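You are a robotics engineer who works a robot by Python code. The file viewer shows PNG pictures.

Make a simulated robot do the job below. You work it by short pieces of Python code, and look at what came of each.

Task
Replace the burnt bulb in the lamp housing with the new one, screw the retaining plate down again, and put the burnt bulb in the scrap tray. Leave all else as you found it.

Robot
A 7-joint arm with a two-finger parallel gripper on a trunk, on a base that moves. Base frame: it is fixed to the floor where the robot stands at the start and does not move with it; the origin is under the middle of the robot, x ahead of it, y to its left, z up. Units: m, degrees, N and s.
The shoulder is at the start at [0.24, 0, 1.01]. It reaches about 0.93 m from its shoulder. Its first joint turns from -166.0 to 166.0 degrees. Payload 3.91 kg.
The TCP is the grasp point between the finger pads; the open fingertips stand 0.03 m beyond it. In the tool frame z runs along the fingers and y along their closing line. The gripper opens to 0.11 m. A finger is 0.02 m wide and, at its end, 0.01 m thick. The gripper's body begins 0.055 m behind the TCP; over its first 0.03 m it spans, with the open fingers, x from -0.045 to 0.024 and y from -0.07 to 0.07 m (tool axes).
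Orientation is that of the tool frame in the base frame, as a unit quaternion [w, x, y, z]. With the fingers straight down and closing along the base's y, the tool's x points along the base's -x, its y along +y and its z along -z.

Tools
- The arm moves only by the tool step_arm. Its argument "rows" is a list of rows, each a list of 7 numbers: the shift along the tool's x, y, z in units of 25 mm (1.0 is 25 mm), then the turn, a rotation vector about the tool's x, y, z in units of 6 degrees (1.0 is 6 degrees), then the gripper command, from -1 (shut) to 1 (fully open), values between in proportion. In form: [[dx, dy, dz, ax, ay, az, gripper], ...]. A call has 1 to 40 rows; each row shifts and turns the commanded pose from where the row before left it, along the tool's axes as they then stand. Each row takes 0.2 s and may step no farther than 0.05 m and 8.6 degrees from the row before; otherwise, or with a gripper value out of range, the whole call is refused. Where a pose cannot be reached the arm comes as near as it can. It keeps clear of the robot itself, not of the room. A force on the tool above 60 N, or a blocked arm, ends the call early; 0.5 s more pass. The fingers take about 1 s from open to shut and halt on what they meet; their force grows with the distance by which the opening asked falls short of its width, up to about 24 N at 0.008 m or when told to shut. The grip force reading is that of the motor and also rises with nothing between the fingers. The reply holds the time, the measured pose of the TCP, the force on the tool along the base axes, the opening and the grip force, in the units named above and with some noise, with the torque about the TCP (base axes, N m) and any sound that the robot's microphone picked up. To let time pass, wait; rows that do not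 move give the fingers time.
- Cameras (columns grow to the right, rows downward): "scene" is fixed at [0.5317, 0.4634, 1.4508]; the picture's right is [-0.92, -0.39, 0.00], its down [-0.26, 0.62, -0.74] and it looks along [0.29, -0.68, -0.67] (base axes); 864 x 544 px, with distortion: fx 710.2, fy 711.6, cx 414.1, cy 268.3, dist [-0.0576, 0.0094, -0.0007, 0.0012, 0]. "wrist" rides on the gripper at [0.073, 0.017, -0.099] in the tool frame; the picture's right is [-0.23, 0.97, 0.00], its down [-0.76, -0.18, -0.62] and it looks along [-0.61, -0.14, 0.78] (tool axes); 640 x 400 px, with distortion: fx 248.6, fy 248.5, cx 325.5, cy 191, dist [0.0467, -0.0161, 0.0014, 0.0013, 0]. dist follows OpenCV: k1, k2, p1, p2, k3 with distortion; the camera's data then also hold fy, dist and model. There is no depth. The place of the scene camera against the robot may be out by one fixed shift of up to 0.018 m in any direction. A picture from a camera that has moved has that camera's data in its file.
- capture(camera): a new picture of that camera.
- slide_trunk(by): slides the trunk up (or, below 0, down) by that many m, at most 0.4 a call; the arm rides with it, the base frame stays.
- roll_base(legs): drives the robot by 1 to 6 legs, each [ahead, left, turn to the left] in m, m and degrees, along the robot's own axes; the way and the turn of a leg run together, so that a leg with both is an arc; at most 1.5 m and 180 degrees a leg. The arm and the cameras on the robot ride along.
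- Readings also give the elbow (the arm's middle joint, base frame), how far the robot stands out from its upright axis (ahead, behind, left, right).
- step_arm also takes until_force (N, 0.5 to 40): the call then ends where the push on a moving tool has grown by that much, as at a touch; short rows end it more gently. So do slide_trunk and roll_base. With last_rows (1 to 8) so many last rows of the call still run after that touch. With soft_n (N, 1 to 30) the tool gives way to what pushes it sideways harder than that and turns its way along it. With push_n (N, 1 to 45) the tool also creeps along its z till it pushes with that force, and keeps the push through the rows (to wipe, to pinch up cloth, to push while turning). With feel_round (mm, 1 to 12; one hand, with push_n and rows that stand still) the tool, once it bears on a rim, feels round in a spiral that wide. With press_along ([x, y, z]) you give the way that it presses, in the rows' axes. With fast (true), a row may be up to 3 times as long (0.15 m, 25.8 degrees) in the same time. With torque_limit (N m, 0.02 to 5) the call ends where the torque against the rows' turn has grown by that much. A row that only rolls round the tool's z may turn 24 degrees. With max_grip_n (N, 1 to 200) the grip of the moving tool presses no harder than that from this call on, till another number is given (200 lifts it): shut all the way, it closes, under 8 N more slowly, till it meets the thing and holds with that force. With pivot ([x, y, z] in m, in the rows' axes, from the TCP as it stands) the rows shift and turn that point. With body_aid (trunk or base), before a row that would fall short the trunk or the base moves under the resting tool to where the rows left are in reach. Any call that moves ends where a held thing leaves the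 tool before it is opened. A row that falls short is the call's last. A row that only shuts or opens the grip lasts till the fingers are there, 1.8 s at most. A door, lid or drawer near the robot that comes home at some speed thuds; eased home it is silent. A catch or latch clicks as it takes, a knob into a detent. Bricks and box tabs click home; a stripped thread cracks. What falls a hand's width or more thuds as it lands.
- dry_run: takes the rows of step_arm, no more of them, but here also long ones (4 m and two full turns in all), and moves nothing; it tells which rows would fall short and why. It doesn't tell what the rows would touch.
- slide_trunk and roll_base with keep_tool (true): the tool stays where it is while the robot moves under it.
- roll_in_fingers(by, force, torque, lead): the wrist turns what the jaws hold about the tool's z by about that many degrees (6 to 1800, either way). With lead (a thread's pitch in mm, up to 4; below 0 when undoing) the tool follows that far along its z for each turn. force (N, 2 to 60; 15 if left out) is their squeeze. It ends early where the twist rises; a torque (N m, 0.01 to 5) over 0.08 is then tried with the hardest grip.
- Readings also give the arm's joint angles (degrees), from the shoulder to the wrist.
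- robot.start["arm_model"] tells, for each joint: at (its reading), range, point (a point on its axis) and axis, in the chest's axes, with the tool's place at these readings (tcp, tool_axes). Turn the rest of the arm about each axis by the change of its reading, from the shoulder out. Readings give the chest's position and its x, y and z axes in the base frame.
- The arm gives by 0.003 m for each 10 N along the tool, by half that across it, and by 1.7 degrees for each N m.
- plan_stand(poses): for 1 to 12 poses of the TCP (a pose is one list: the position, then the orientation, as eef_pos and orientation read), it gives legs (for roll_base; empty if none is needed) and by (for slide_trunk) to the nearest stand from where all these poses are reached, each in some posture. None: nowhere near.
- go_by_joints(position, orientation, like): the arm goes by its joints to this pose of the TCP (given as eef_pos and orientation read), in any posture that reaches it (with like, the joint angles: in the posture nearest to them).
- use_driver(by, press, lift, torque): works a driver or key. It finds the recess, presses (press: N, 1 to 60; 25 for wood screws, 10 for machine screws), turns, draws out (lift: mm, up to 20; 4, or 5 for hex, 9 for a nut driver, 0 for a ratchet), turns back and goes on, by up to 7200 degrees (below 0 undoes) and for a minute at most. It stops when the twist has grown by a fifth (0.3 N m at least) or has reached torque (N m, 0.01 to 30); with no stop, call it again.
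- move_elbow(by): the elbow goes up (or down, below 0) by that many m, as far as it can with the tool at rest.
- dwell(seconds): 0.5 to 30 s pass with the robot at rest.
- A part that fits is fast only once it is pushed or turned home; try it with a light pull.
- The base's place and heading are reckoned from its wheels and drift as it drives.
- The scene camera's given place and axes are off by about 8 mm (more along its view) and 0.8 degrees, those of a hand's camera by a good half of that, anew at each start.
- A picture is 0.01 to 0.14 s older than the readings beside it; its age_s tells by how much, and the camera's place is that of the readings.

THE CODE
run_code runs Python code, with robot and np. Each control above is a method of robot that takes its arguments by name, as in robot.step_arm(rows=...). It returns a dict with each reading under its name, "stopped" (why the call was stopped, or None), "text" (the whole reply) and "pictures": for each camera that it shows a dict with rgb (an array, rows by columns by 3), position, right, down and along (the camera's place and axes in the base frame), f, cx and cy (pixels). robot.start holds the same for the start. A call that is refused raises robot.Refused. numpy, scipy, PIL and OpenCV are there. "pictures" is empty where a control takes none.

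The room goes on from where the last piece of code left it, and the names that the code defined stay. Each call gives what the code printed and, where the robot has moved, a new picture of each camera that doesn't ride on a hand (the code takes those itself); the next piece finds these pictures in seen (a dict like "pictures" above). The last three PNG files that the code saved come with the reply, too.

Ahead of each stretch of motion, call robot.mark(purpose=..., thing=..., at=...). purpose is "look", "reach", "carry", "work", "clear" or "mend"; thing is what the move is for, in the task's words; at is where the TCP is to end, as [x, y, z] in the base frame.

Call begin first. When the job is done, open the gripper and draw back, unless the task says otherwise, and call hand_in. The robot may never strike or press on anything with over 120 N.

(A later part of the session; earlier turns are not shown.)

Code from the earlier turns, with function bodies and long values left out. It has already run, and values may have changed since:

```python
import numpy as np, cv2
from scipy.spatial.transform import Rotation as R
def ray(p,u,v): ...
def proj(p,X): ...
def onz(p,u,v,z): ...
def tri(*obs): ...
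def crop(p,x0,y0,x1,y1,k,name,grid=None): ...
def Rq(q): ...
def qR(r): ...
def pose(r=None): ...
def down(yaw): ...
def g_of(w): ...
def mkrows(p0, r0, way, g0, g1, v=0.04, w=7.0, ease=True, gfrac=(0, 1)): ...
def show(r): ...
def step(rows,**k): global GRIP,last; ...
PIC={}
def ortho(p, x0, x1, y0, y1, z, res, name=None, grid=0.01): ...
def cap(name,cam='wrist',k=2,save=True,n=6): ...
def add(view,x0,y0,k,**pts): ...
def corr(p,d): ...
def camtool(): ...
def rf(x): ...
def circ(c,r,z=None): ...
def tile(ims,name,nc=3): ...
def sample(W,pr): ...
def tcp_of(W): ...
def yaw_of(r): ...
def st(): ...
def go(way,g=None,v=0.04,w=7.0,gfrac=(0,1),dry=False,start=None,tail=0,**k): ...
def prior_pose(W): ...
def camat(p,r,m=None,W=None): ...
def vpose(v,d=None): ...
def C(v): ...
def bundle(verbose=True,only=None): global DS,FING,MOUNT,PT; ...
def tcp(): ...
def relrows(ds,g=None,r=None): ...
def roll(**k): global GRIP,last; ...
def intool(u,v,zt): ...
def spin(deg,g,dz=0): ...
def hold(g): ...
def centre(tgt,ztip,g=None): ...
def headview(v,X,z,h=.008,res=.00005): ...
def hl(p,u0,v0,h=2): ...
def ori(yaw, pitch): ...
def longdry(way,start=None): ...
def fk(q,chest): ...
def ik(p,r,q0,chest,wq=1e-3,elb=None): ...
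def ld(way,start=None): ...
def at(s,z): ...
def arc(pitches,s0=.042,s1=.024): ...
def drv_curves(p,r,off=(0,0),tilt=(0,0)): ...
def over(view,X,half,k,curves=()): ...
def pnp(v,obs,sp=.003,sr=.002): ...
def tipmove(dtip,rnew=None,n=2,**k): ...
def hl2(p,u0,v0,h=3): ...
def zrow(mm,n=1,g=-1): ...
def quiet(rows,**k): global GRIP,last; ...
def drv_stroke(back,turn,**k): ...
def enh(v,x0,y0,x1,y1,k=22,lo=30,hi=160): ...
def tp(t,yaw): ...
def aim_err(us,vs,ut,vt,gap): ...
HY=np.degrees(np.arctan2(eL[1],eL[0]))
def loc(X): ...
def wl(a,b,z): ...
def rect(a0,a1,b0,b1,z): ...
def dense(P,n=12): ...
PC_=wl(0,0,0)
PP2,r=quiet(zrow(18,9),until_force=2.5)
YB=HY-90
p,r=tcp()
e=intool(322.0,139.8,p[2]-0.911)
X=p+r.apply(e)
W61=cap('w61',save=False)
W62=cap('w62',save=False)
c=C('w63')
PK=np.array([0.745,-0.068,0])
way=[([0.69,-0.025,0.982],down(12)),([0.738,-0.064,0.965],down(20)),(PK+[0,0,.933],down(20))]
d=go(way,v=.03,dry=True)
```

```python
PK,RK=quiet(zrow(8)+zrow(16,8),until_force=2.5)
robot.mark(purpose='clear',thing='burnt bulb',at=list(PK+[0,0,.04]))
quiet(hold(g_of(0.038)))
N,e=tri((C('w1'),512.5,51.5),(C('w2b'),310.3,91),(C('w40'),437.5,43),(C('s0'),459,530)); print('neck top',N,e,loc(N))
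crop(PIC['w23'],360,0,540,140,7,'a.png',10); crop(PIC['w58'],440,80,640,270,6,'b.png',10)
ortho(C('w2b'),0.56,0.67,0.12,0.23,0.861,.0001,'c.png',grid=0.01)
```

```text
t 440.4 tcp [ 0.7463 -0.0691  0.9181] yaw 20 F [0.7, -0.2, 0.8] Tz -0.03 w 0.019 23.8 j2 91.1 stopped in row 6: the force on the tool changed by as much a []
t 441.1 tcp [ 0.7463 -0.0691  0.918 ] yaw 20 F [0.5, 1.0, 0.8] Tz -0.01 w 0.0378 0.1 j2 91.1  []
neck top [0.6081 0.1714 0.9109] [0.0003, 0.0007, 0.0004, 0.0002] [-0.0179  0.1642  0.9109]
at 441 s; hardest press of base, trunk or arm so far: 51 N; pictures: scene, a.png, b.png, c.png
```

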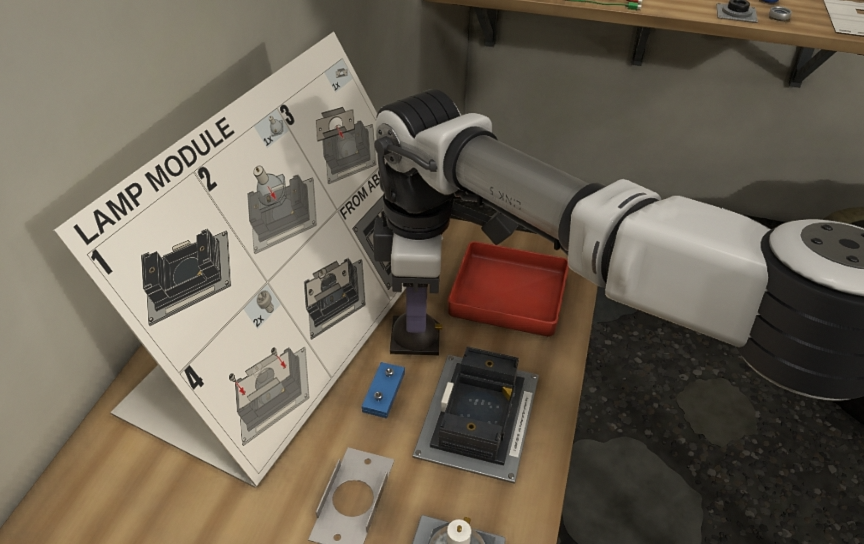

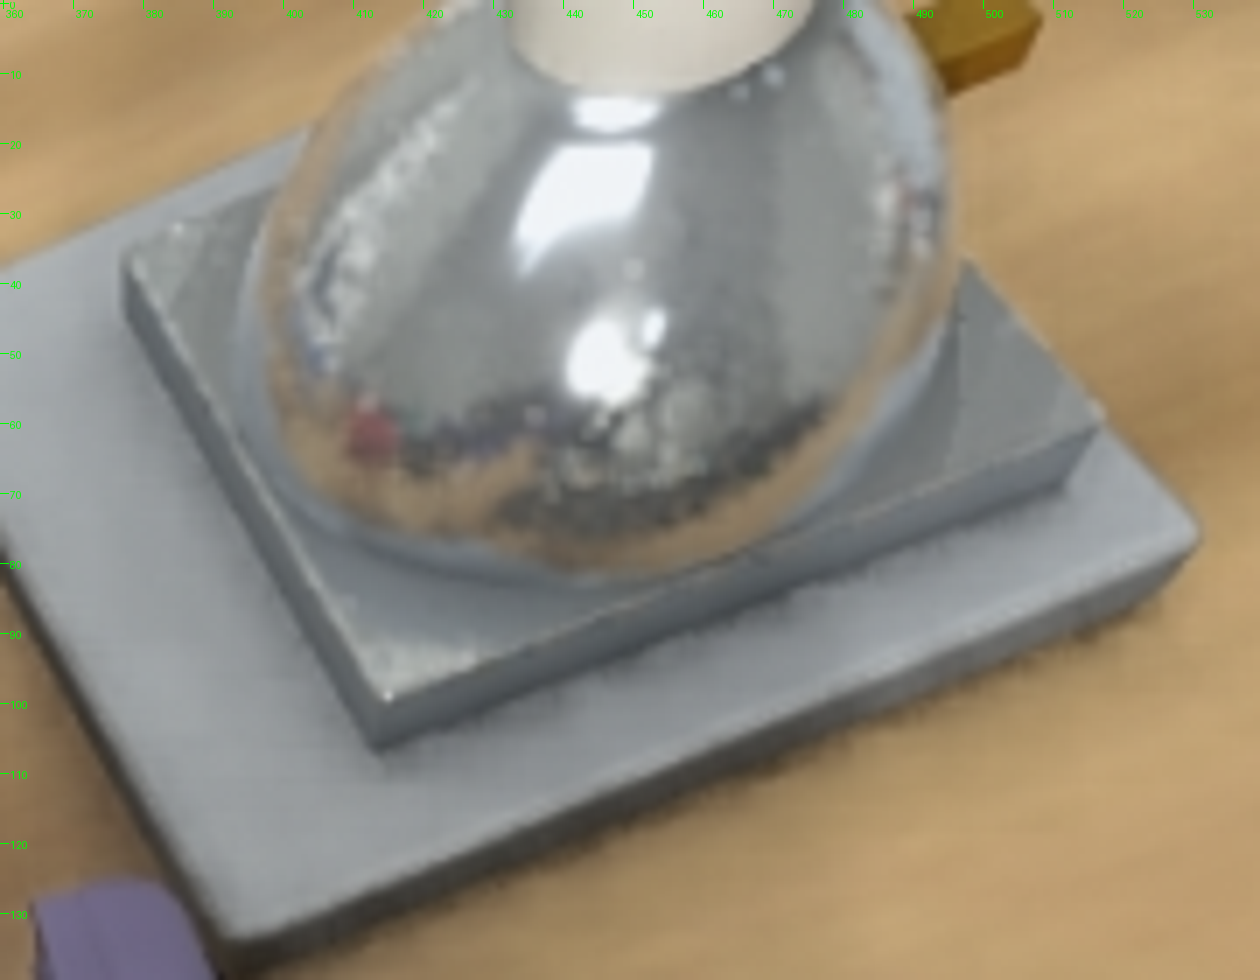

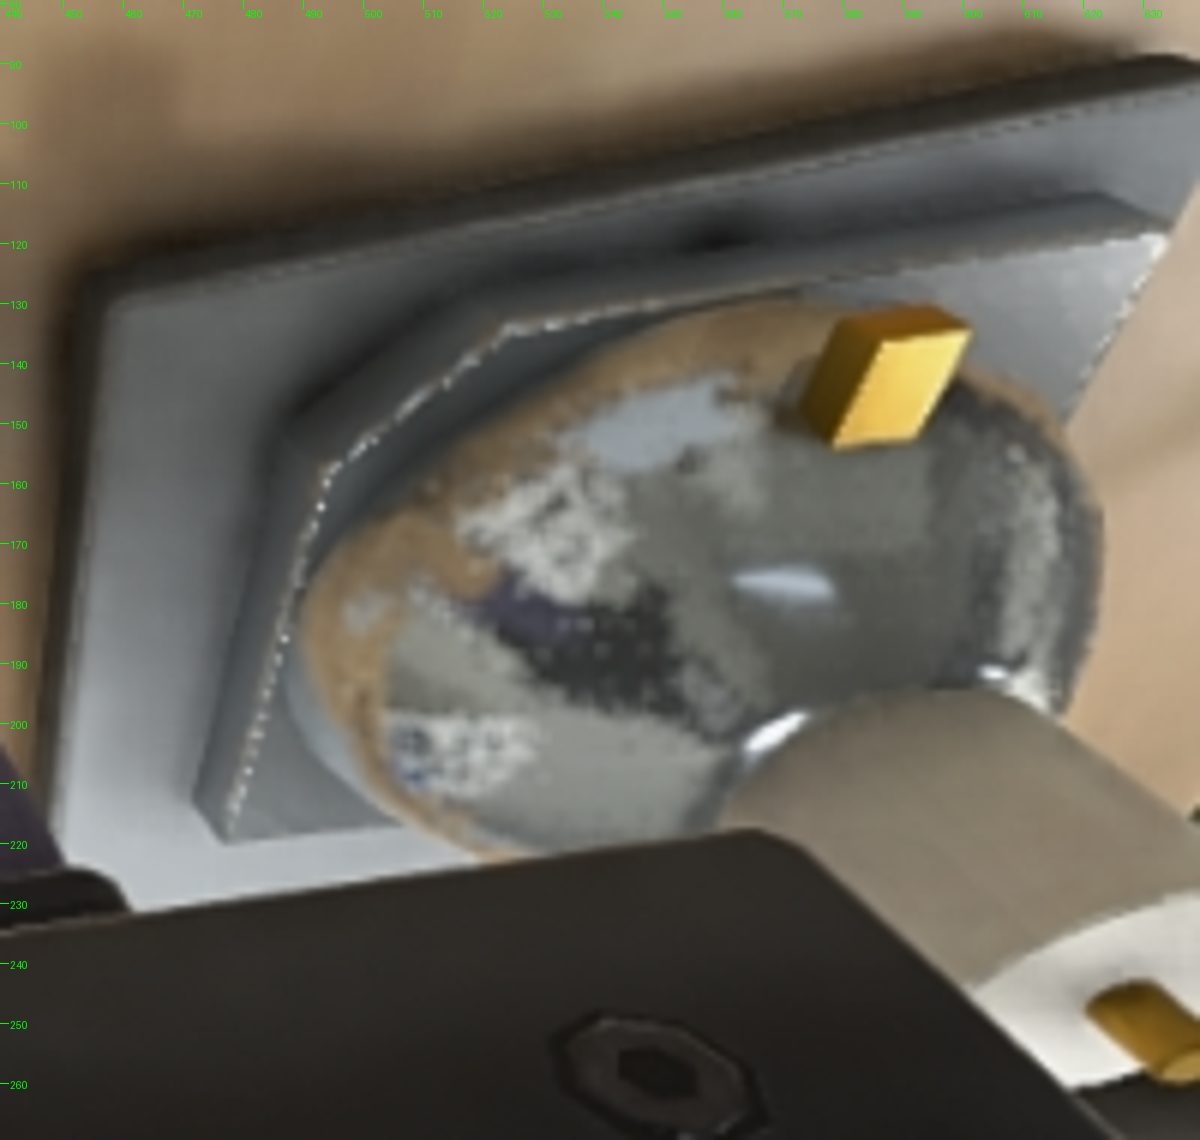

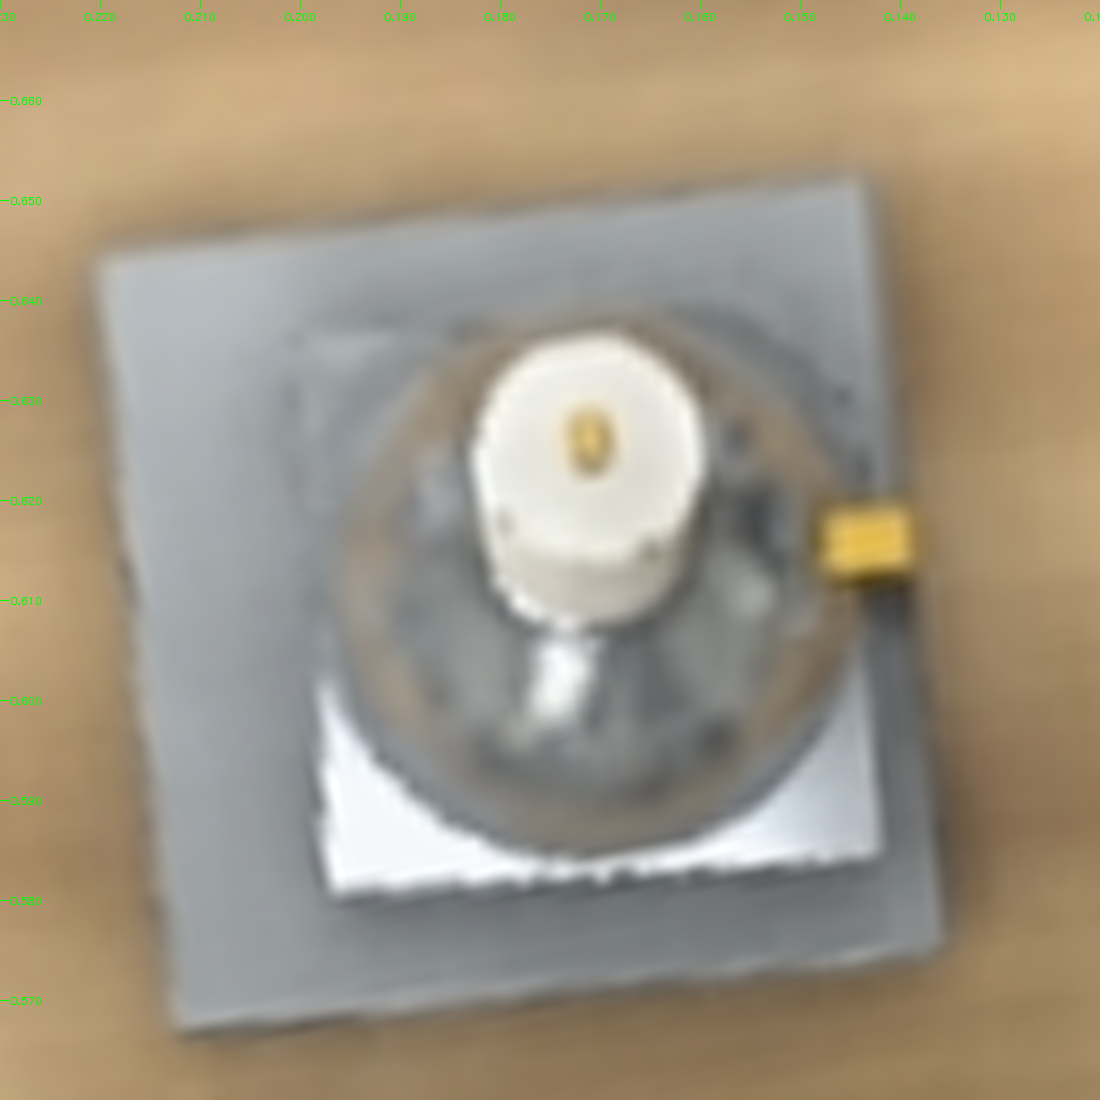

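```python
for z in (.864,.866):
    P=[onz(C('w23'),u,v,z) for u,v in ((377.2,36.5),(415,98.8),(516.8,59.5))]; Q=[onz(C('w58'),u,v,z) for u,v in ((477.2,220),(494,157.7),(523.7,134),(633.5,118.7))]
    ang=lambda a,b: round(np.degrees(np.arctan2((b-a)[1],(b-a)[0]))%90,2)
    print(z,ang(P[0],P[1]),ang(P[1],P[2]),ang(Q[0],Q[1]),ang(Q[2],Q[3]),np.linalg.norm(P[0]-P[1]),np.linalg.norm(P[2]-P[1]),(P[0]+P[2])/2,(Q[0]+Q[3])/2)
YN=94.2
robot.mark(purpose='reach',thing='new bulb',at=[N[0],N[1],0.9275])
way=[(PK+[0,0,.035],down(20)),([0.72,-0.03,0.975],down(32)),([0.63,0.13,0.98],down(82)),([N[0],N[1],0.958],down(YN))]
go(way,w=8); W65=cap('w65',save=False); crop(W65,250,50,400,190,8,'a.png',10)
```

```text
0.864 4.31 2.89 3.44 2.13 0.0548245901880253 0.05488158057748469 [0.6112 0.1708 0.864 ] [0.6098 0.1718 0.864 ]
0.866 4.31 2.89 3.44 2.13 0.05391227456757909 0.053968316601157564 [0.6093 0.1721 0.866 ] [0.6117 0.1701 0.866 ]
t 443.9 pos [0.6064 0.1723 0.9586] z [-0.0014 -0.0015 -1.    ] y [-0.9965 -0.0834  0.0015] F [-0.5, 0.2, 0.6] T [0.01, -0.01, 0.01] w 0.0378 gf 0.0 stop None
   joints [-60.6, 99.9, 99.6, 87.3, 79.4, 81.1, 60.2] elbow [0.267, 0.2895, 1.2139]
   >> joints allow a turn about the tool's z of: [110.0, -240.0]
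   >> hardest press of base, trunk or arm so far: 51 N
   >> stops so far: 1
   tcp [0.6063 0.1715 0.9582] tip [0.6063 0.1714 0.9282] yaw 94.70 z [-0.0018 -0.0023 -1.    ]
at 444 s; hardest press of base, trunk or arm so far: 51 N; pictures: scene, a.png
```

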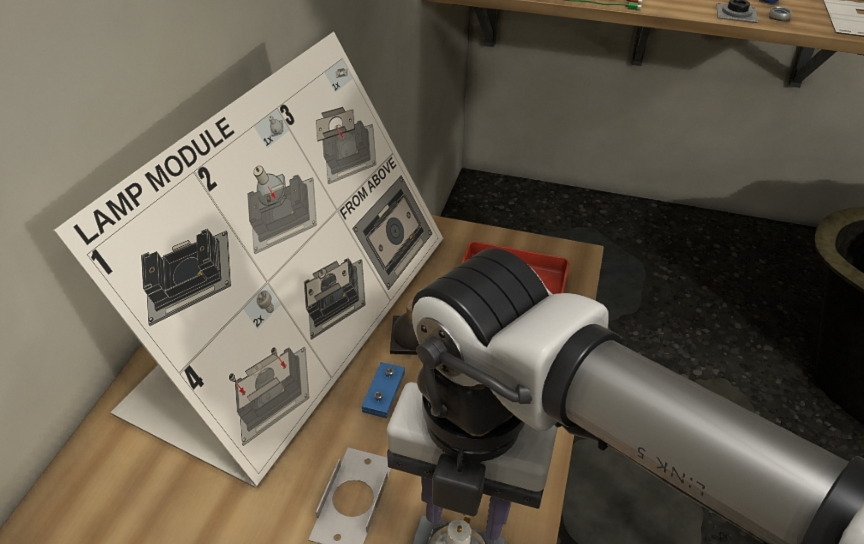

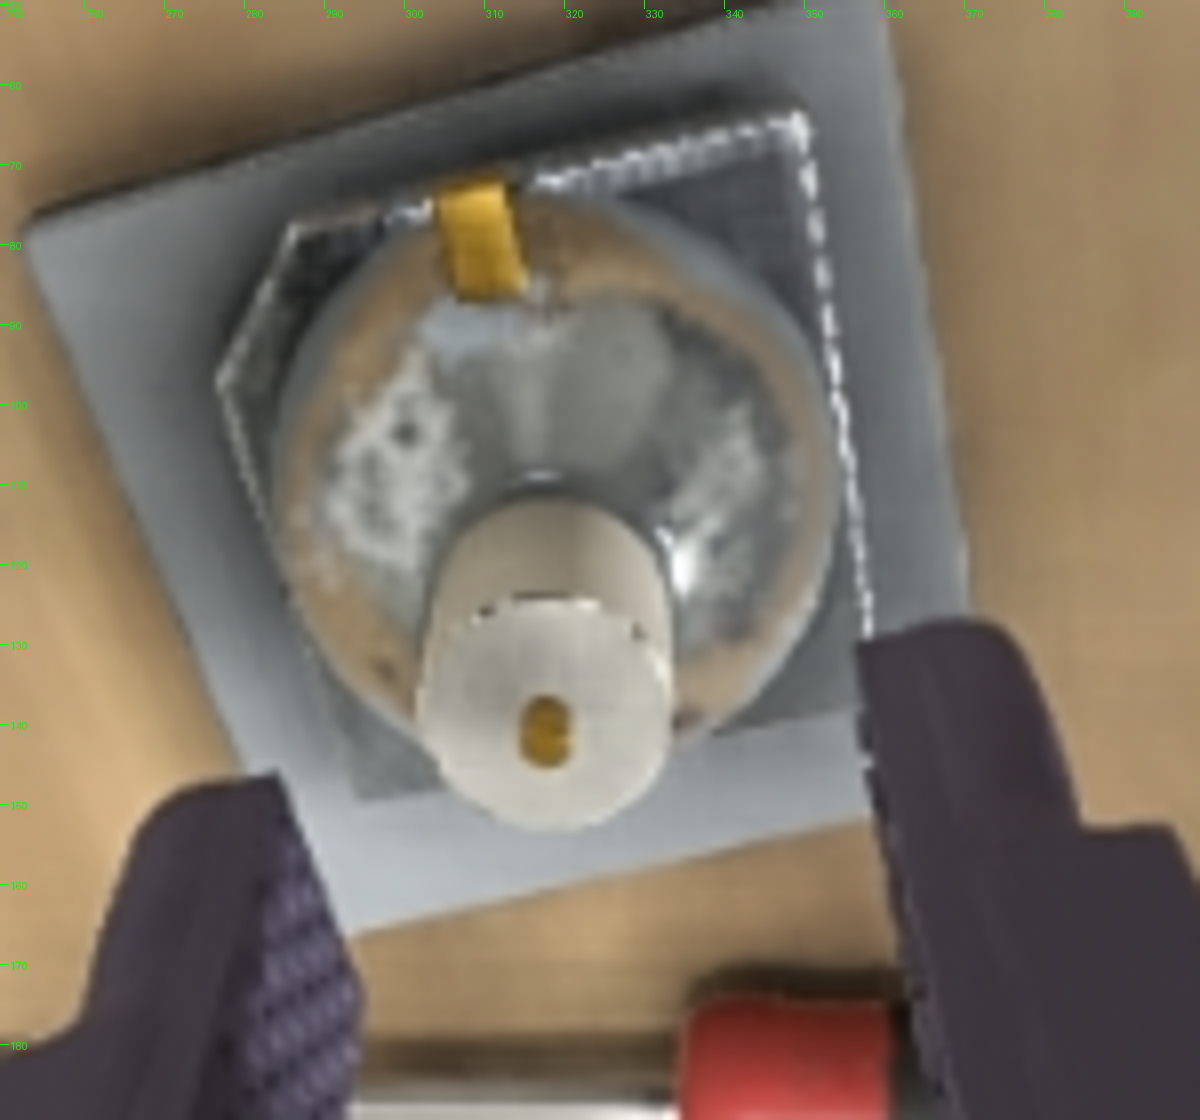

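```python
p,r=tcp(); e=intool(317.5,138.6,p[2]-0.911); X=p+r.apply(e); print(e,X)
Q=[onz(C('w65'),u,v,.865) for u,v in ((293.6,149.5),(276.8,97),(286,78),(349.7,63.7),(358.2,129))]
print(ang(Q[0],Q[1]),ang(Q[2],Q[3]),ang(Q[3],Q[4]),(Q[0]+Q[3])/2,np.linalg.norm(Q[0]-Q[3])/2**.5)
YN=93.6
go([(np.r_[X[:2],.945],down(YN)),(np.r_[X[:2],.9275],down(YN))],v=.012,until_force=4)
W66=cap('w66',save=False); crop(W66,250,60,400,200,8,'a.png',10)
```

```text
[ 0.0011 -0.0038  0.0472] [0.6101 0.1706 0.911 ]
2.75 2.76 3.07 [0.6104 0.1711 0.865 ] 0.05501622098177814
t 445.6 pos [0.6103 0.1707 0.9274] z [-0.0028 -0.0001 -1.    ] y [-0.9984 -0.0565  0.0028] F [0.1, 0.8, 0.2] T [-0.04, -0.02, -0.02] w 0.0378 gf 0.0 stop None
   joints [-59.5, 97.4, 101.7, 86.0, 81.5, 79.1, 61.6] elbow [0.2784, 0.2917, 1.1963]
   >> joints allow a turn about the tool's z of: [110.0, -250.0]
   >> hardest press of base, trunk or arm so far: 51 N
   >> stops so far: 1
   tcp [0.6109 0.1705 0.9274] tip [0.6108 0.1704 0.8974] yaw 93.26 z [-0.0035 -0.0012 -1.    ]
at 446 s; hardest press of base, trunk or arm so far: 51 N; pictures: scene, a.png
```

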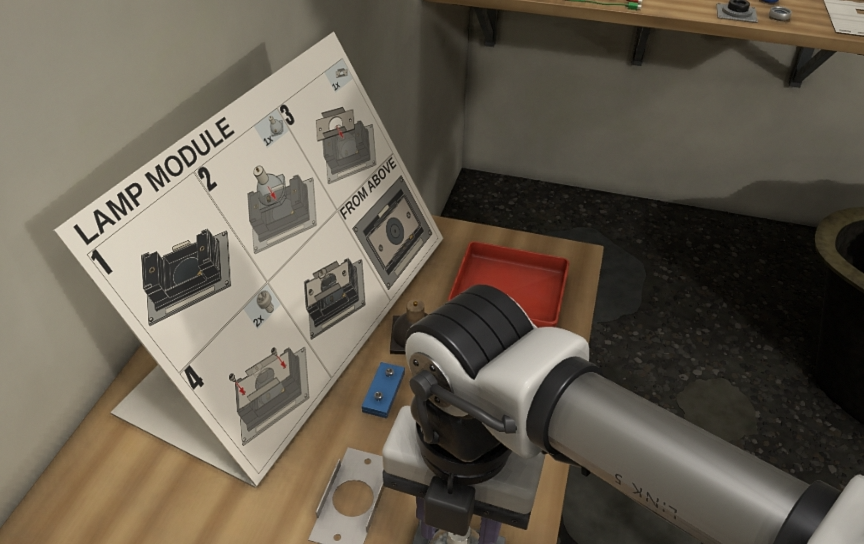

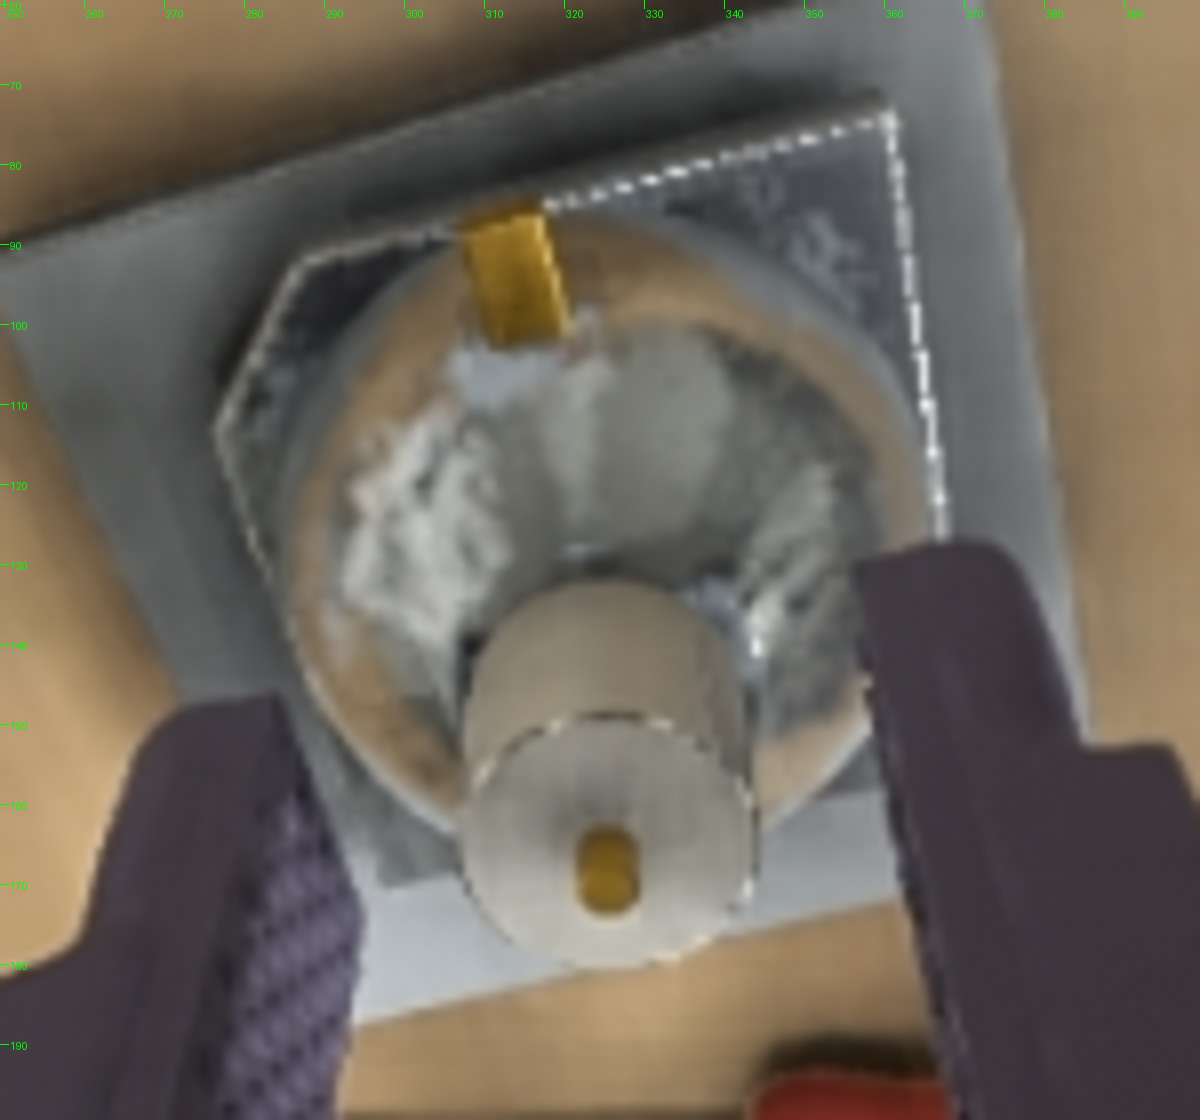

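```python
quiet(hold(-1)); p,r=st()
robot.mark(purpose='carry',thing='new bulb, into the lamp housing',at=[PC_[0],PC_[1],0.9275])
way=[(p+[0,0,.025],r),([0.615,0.15,0.975],down(80)),([0.638,0.04,0.978],down(22)),(PC_+[0,0,.962],down(6.5))]
go(way,w=8,v=.03); W67=cap('w67',save=False); S67=cap('s67','scene',save=False,n=8); crop(W67,230,50,430,210,6,'a.png',10)
```

```text
t 446.4 tcp [0.611  0.1702 0.9276] yaw 93 F [0.6, 0.6, 0.2] Tz -0.03 w 0.019 23.5 j2 97.4  []
   tcp [0.611  0.1702 0.9276] tip [0.6109 0.1702 0.8976] yaw 93.26 z [-0.0037 -0.0012 -1.    ]
t 449.4 pos [0.6445 0.0113 0.96  ] z [ 0.  0. -1.] y [-0.1178  0.993   0.    ] F [-0.6, -0.1, -0.9] T [-0.03, 0.01, -0.01] w 0.019 gf 24.1 stop None
   joints [-43.1, 96.7, 96.0, 84.4, 82.7, 84.7, 132.6] elbow [0.3506, 0.2158, 1.1956]
   >> joints allow a turn about the tool's z of: [40.0, -320.0]
   >> hardest press of base, trunk or arm so far: 51 N
   >> stops so far: 1
   tcp [0.645  0.0106 0.9604] tip [0.645  0.0106 0.9304] yaw 6.73 z [-0.0006  0.0003 -1.    ]
at 449 s; hardest press of base, trunk or arm so far: 51 N; pictures: scene, a.png
```

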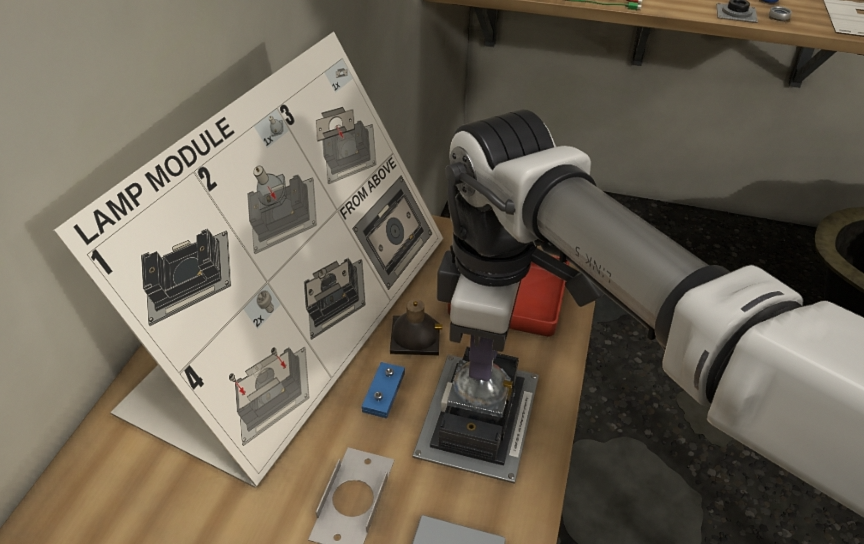

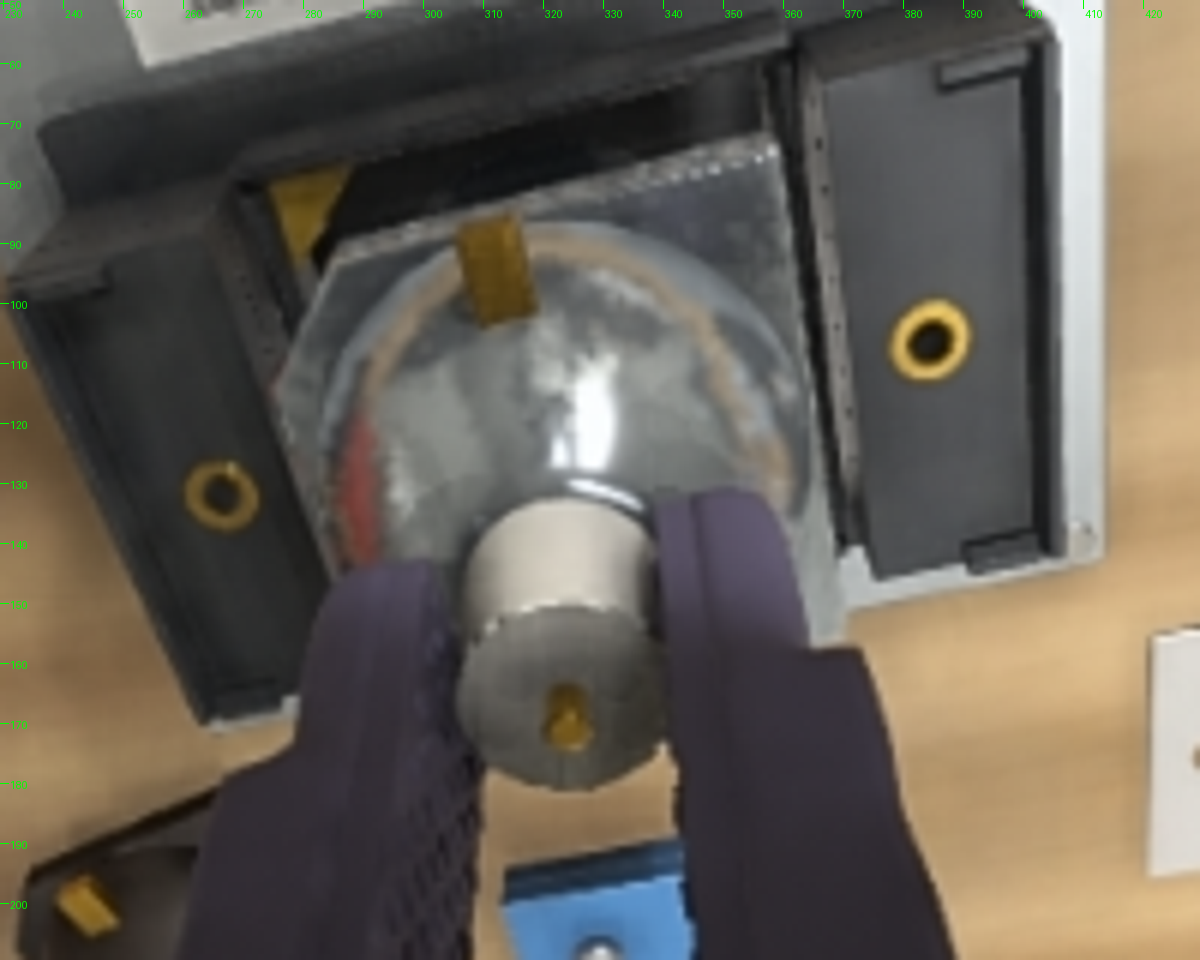

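```python
p,r=tcp()
def housing_in_tool(a,b,zt):
    A_,B_=intool(*a,zt),intool(*b,zt); d=A_-B_; return (A_+B_)/2,np.degrees(np.arctan2(-d[0],d[1])),np.linalg.norm(d)
hc,ha,hl_=housing_in_tool((384.7,106),(266.3,132),p[2]-.8855); print('housing',hc,ha,hl_)
F=[intool(u,v,.0625) for u,v in ((358.8,73.8),(285.7,92.5),(275,114.5),(370,155))]; print(np.array(F))
d=F[0]-F[1]; fa=np.degrees(np.arctan2(-d[0],d[1])); d=F[0]-F[3]; fb=np.degrees(np.arctan2(d[1],d[0])); print('flange angle',fa,fb)
Rf=R.from_euler('z',(fa+fb)/2,degrees=True); G=Rf.inv().apply(F); print(G)
print('neck',intool(323.7,166,.0165))
# the burnt bulb when seated, for comparison
p62=PIC['w62']['tcp'][0]; print('ref',housing_in_tool((397.2,129.3),(259.3,158.5),.9277-.8855),intool(324.5,168,.0167))
```

```text
housing [ 0.0008 -0.0002  0.0749] 0.6905616834814466 0.08445678251126586
[[ 0.0275  0.0273  0.0625]
 [ 0.0275 -0.017   0.0625]
 [ 0.0162 -0.0281  0.0625]
 [-0.0274  0.0271  0.0625]]
flange angle -0.03533083783181058 0.14272046033665184
[[ 0.0275  0.0272  0.0625]
 [ 0.0275 -0.0171  0.0625]
 [ 0.0162 -0.0281  0.0625]
 [-0.0274  0.0271  0.0625]]
neck [0.0001 0.     0.0165]
ref (array([-0.0014,  0.0006,  0.0422]), np.float64(0.25606248942205967), np.float64(0.08472780144679067)) [-0.0013  0.0001  0.0167]
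at 449 s; hardest press of base, trunk or arm so far: 51 N; pictures: none, as the robot has not moved
```

```python
quiet([[0.0007/.025,0.0002/.025,0.008/.025,0,0,0.55/6,-1],[0,0,0.008/.025,0,0,0,-1]],until_force=3)
W68=cap('w68',save=False); crop(W68,230,50,430,210,6,'a.png',10)
def blob(W,u,v,rad=9):
    # centre of the dark hole inside a brass ring: centroid of the ring
    a=W['rgb'].astype(float); y=np.clip(a[...,0]-a[...,2]-20,0,None); y=(y>0.45*y[int(v)-rad:int(v)+rad+1,int(u)-rad:int(u)+rad+1].max())*1.0
    for it in range(4):
        yy,xx=np.mgrid[:y.shape[0],:y.shape[1]]; m=(np.hypot(xx-u,yy-v)<rad)&(y>0)
        el=cv2.fitEllipse(cv2.convexHull(np.c_[xx[m],yy[m]].astype('f4'))); u,v=el[0]
    return u,v
p,r=tcp(); c=C('w68'); ia,ib=[blob(W68,*proj(c,wl(0,b,.8855))[0],10) for b in (.042,-.042)]; print(ia,ib)
print(housing_in_tool(ia,ib,p[2]-.8855))
```

```text
t 450.6 tcp [0.6424 0.0113 0.9448] yaw 6 F [1.0, 0.3, -1.2] Tz 0.0 w 0.019 24.3 j2 95.5  []
(386.4133605957031, 118.89961242675781) (260.9194030761719, 146.11497497558594)
(array([-0.0015, -0.0021,  0.0593]), np.float64(0.3842022113537402), np.float64(0.08439205443485376))
at 451 s; hardest press of base, trunk or arm so far: 51 N; pictures: scene, a.png
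```

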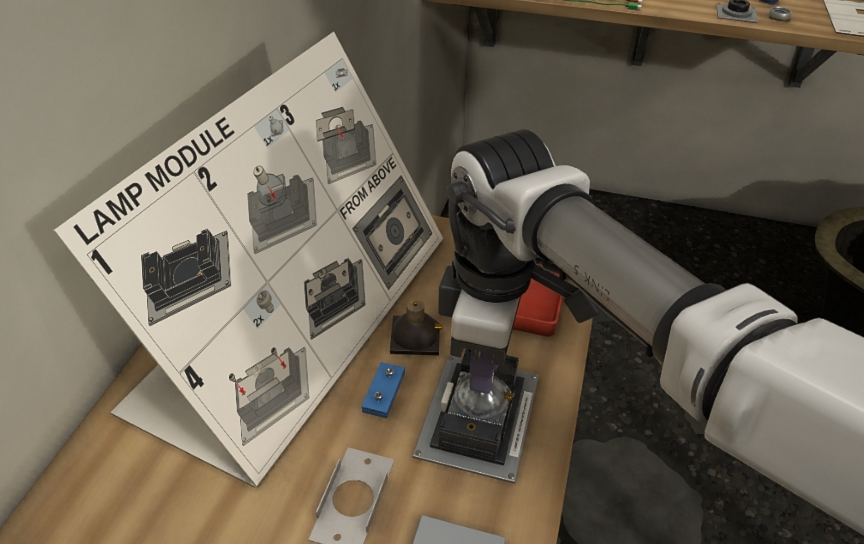

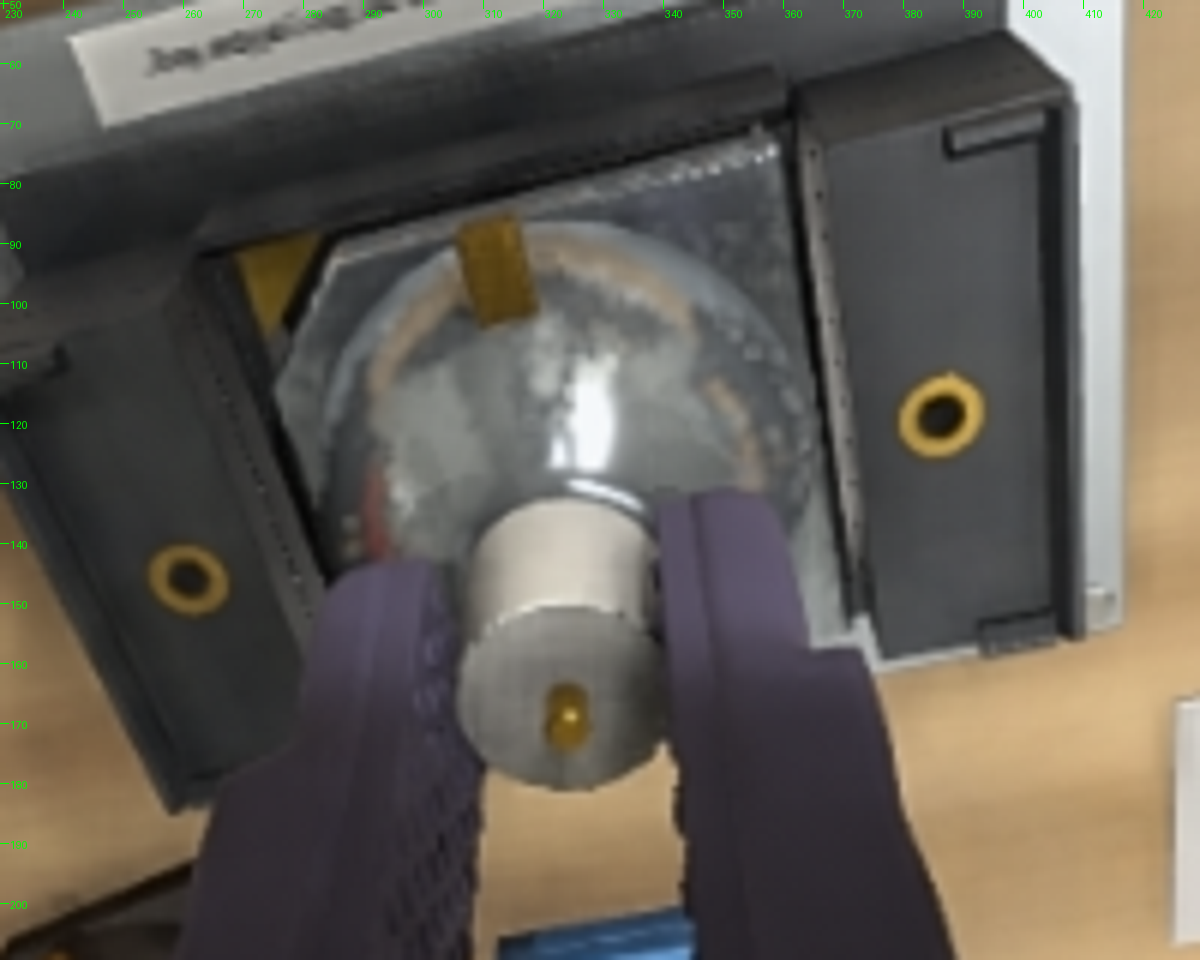

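```python
def hous(name):
    W=cap(name,save=False); p,r=tcp(); c=C(name); ia,ib=[blob(W,*proj(c,wl(0,b,.8855))[0],10) for b in (.042,-.042)]
    o=housing_in_tool(ia,ib,p[2]-.8855); print('housing in tool',o); return o
quiet([[-0.0011/.025,-0.0013/.025,0.003/.025,0,0,0.2/6,-1]],until_force=3)
hc,ha,_=hous('w69'); crop(PIC['w69'],230,50,430,210,6,'a.png',10)
```

```text
t 451.1 tcp [0.6433 0.0095 0.9424] yaw 6 F [-0.2, -0.5, -0.6] Tz 0.0 w 0.019 24.3 j2 95.3  []
housing in tool (array([-0.001 ,  0.0005,  0.0569]), np.float64(-0.2301296510209141), np.float64(0.0845297516714642))
at 451 s; hardest press of base, trunk or arm so far: 51 N; pictures: scene, a.png
```

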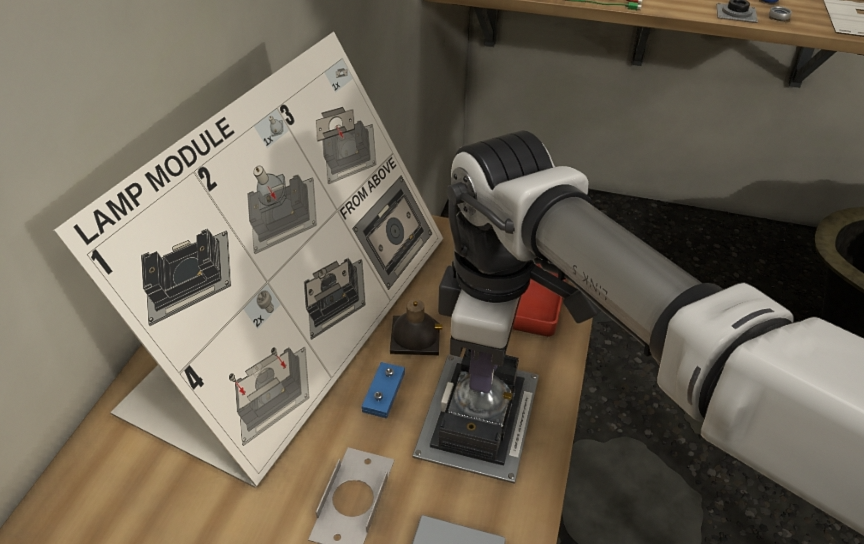

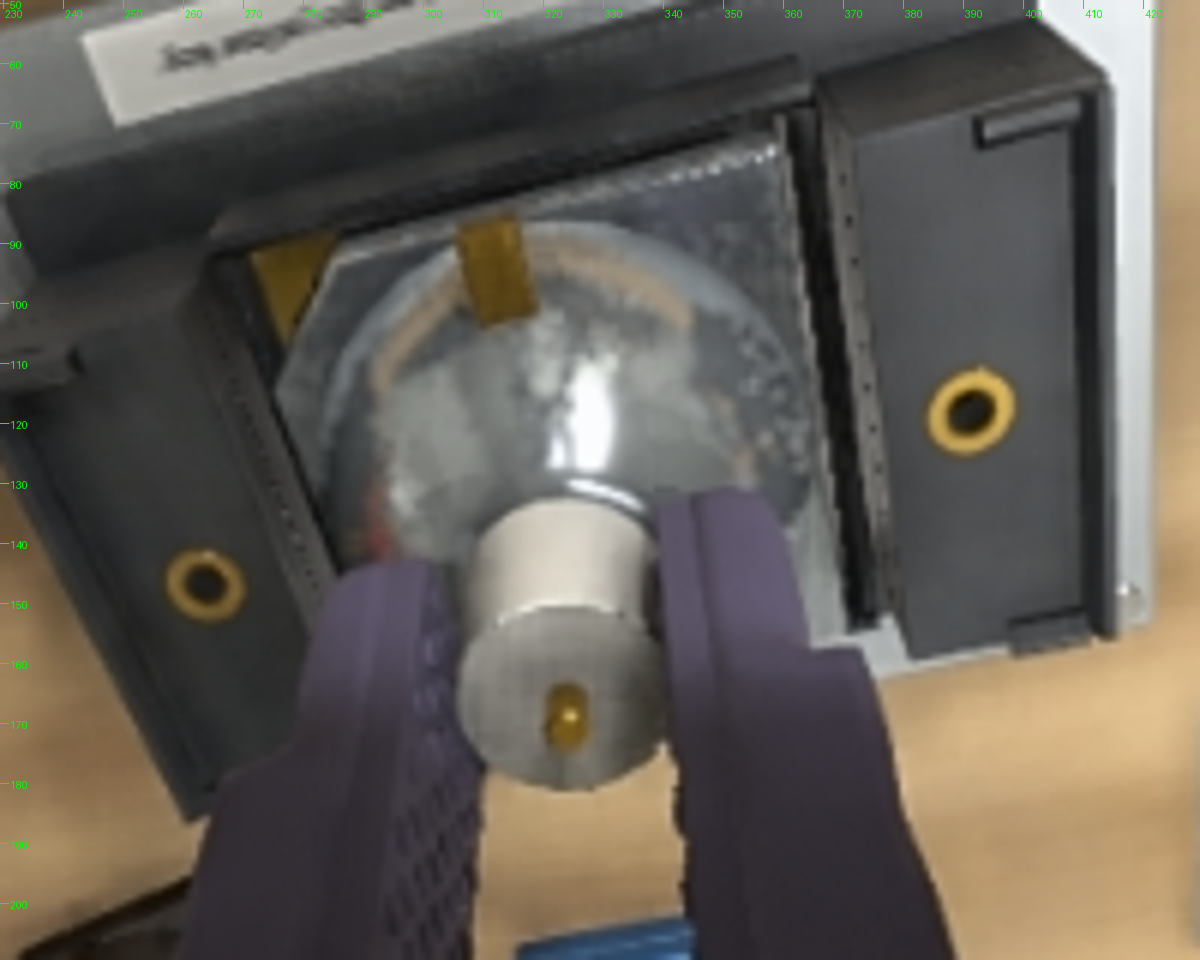

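```python
p,r=quiet([[-0.0007/.025,0.0006/.025,0.002/.025,0,0,0,-1]]+zrow(16.5,11),until_force=4)
hous('w70'); crop(PIC['w70'],230,50,430,210,6,'a.png',10)
```

```text
t 453.7 tcp [0.6435 0.0107 0.9303] yaw 6 F [-1.0, 0.0, 0.5] Tz -0.04 w 0.019 23.8 j2 94.4 stopped in row 10: the force on the tool changed by as much  []
housing in tool (array([-0.0007, -0.0008,  0.0448]), np.float64(-0.30034597473326796), np.float64(0.0852433230864246))
at 454 s; hardest press of base, trunk or arm so far: 51 N; pictures: scene, a.png
```

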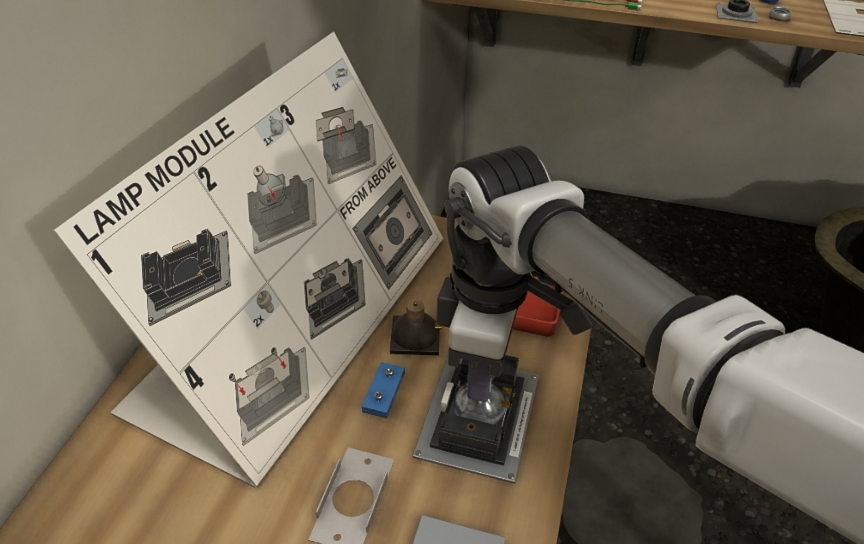

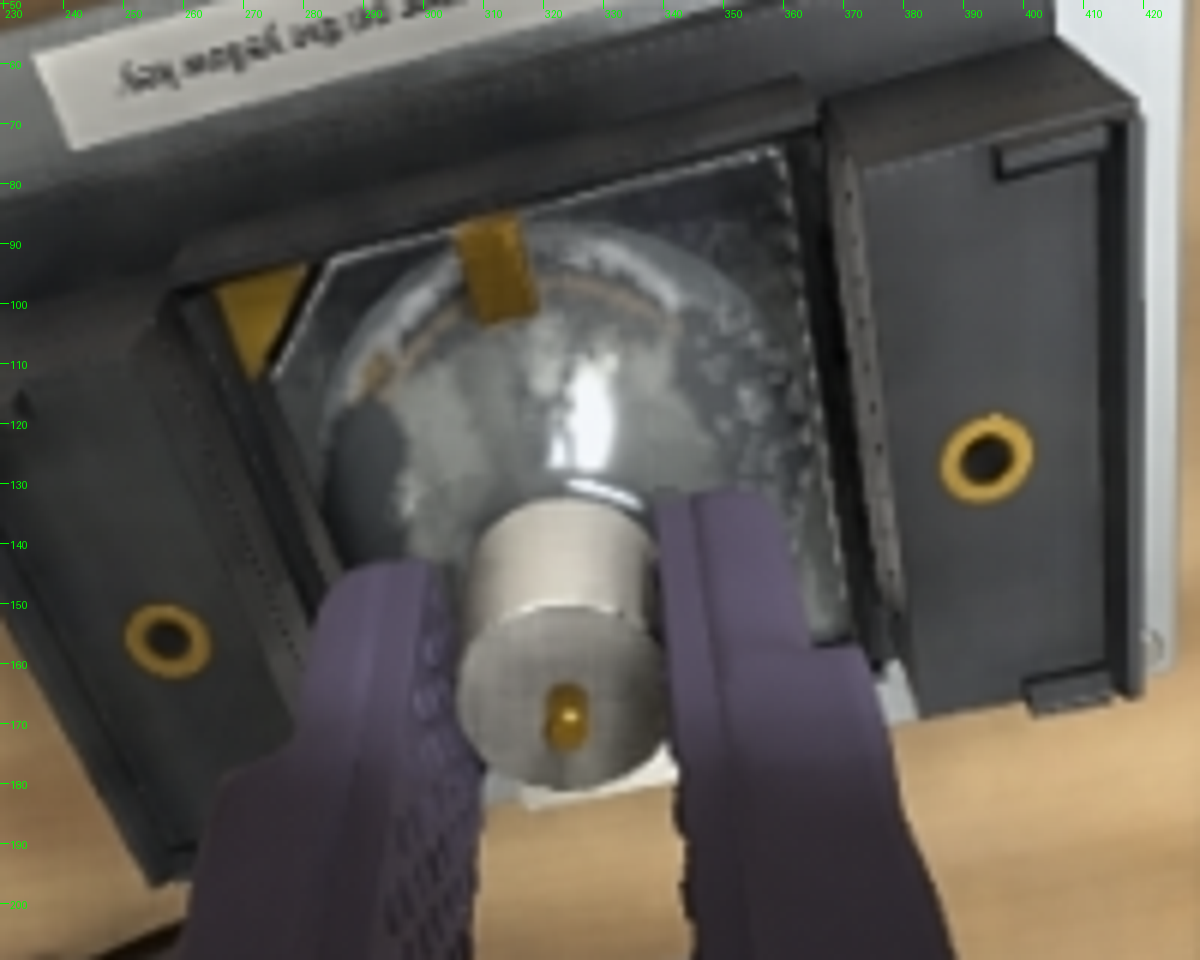

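```python
p,r=quiet(zrow(3,3),until_force=6)
robot.mark(purpose='clear',thing='new bulb',at=list(p+[0,0,.04]))
quiet(hold(g_of(0.038))); W71=cap('w71',save=False)
robot.mark(purpose='reach',thing='retaining plate',at=list(PP2))
way=[(p+[0,0,.035],down(6)),([0.665,0.05,0.975],down(30)),([0.715,0.135,0.95],down(85)),(np.r_[PP2[:2],.905],down(96.3))]
go(way,g=g_of(0.064),gfrac=(.2,.7),w=8,v=.03); W72=cap('w72',save=False); S72=cap('s72','scene',save=False,n=8)
tile([crop(PIC[v],450,355,520,425,9,'a.png',10) for v in ('s45','s72')],'a.png')
tile([crop(PIC[v],230,60,420,220,4,'b.png',10) for v in ('w61','w71')],'b.png')
crop(W72,230,10,410,230,5,'c.png',10)
```

```text
t 454.5 tcp [0.6435 0.0105 0.9301] yaw 6 F [-1.6, -1.4, 6.2] Tz 0.01 w 0.019 24.4 j2 94.3  []
t 455.6 tcp [0.6435 0.0106 0.9303] yaw 6 F [1.1, 0.5, -0.2] Tz 0.03 w 0.038 0.1 j2 94.4  []
t 458.7 pos [0.7227 0.1506 0.9013] z [ 0.0028  0.0002 -1.    ] y [-0.9929 -0.1186 -0.0028] F [-0.2, 1.2, -0.8] T [0.02, 0.01, -0.01] w 0.0638 gf 0.1 stop None
   joints [-38.5, 91.1, 102.1, 51.7, 81.7, 81.0, 70.7] elbow [0.3655, 0.1922, 1.1566]
   >> joints allow a turn about the tool's z of: [100.0, -240.0]
   >> hardest press of base, trunk or arm so far: 51 N
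   >> stops so far: 1
   tcp [0.724  0.1509 0.9007] tip [0.724  0.1508 0.8707] yaw 96.71 z [ 0.0031 -0.0004 -1.    ]
at 459 s; hardest press of base, trunk or arm so far: 51 N; pictures: scene, a.png, b.png, c.png
```

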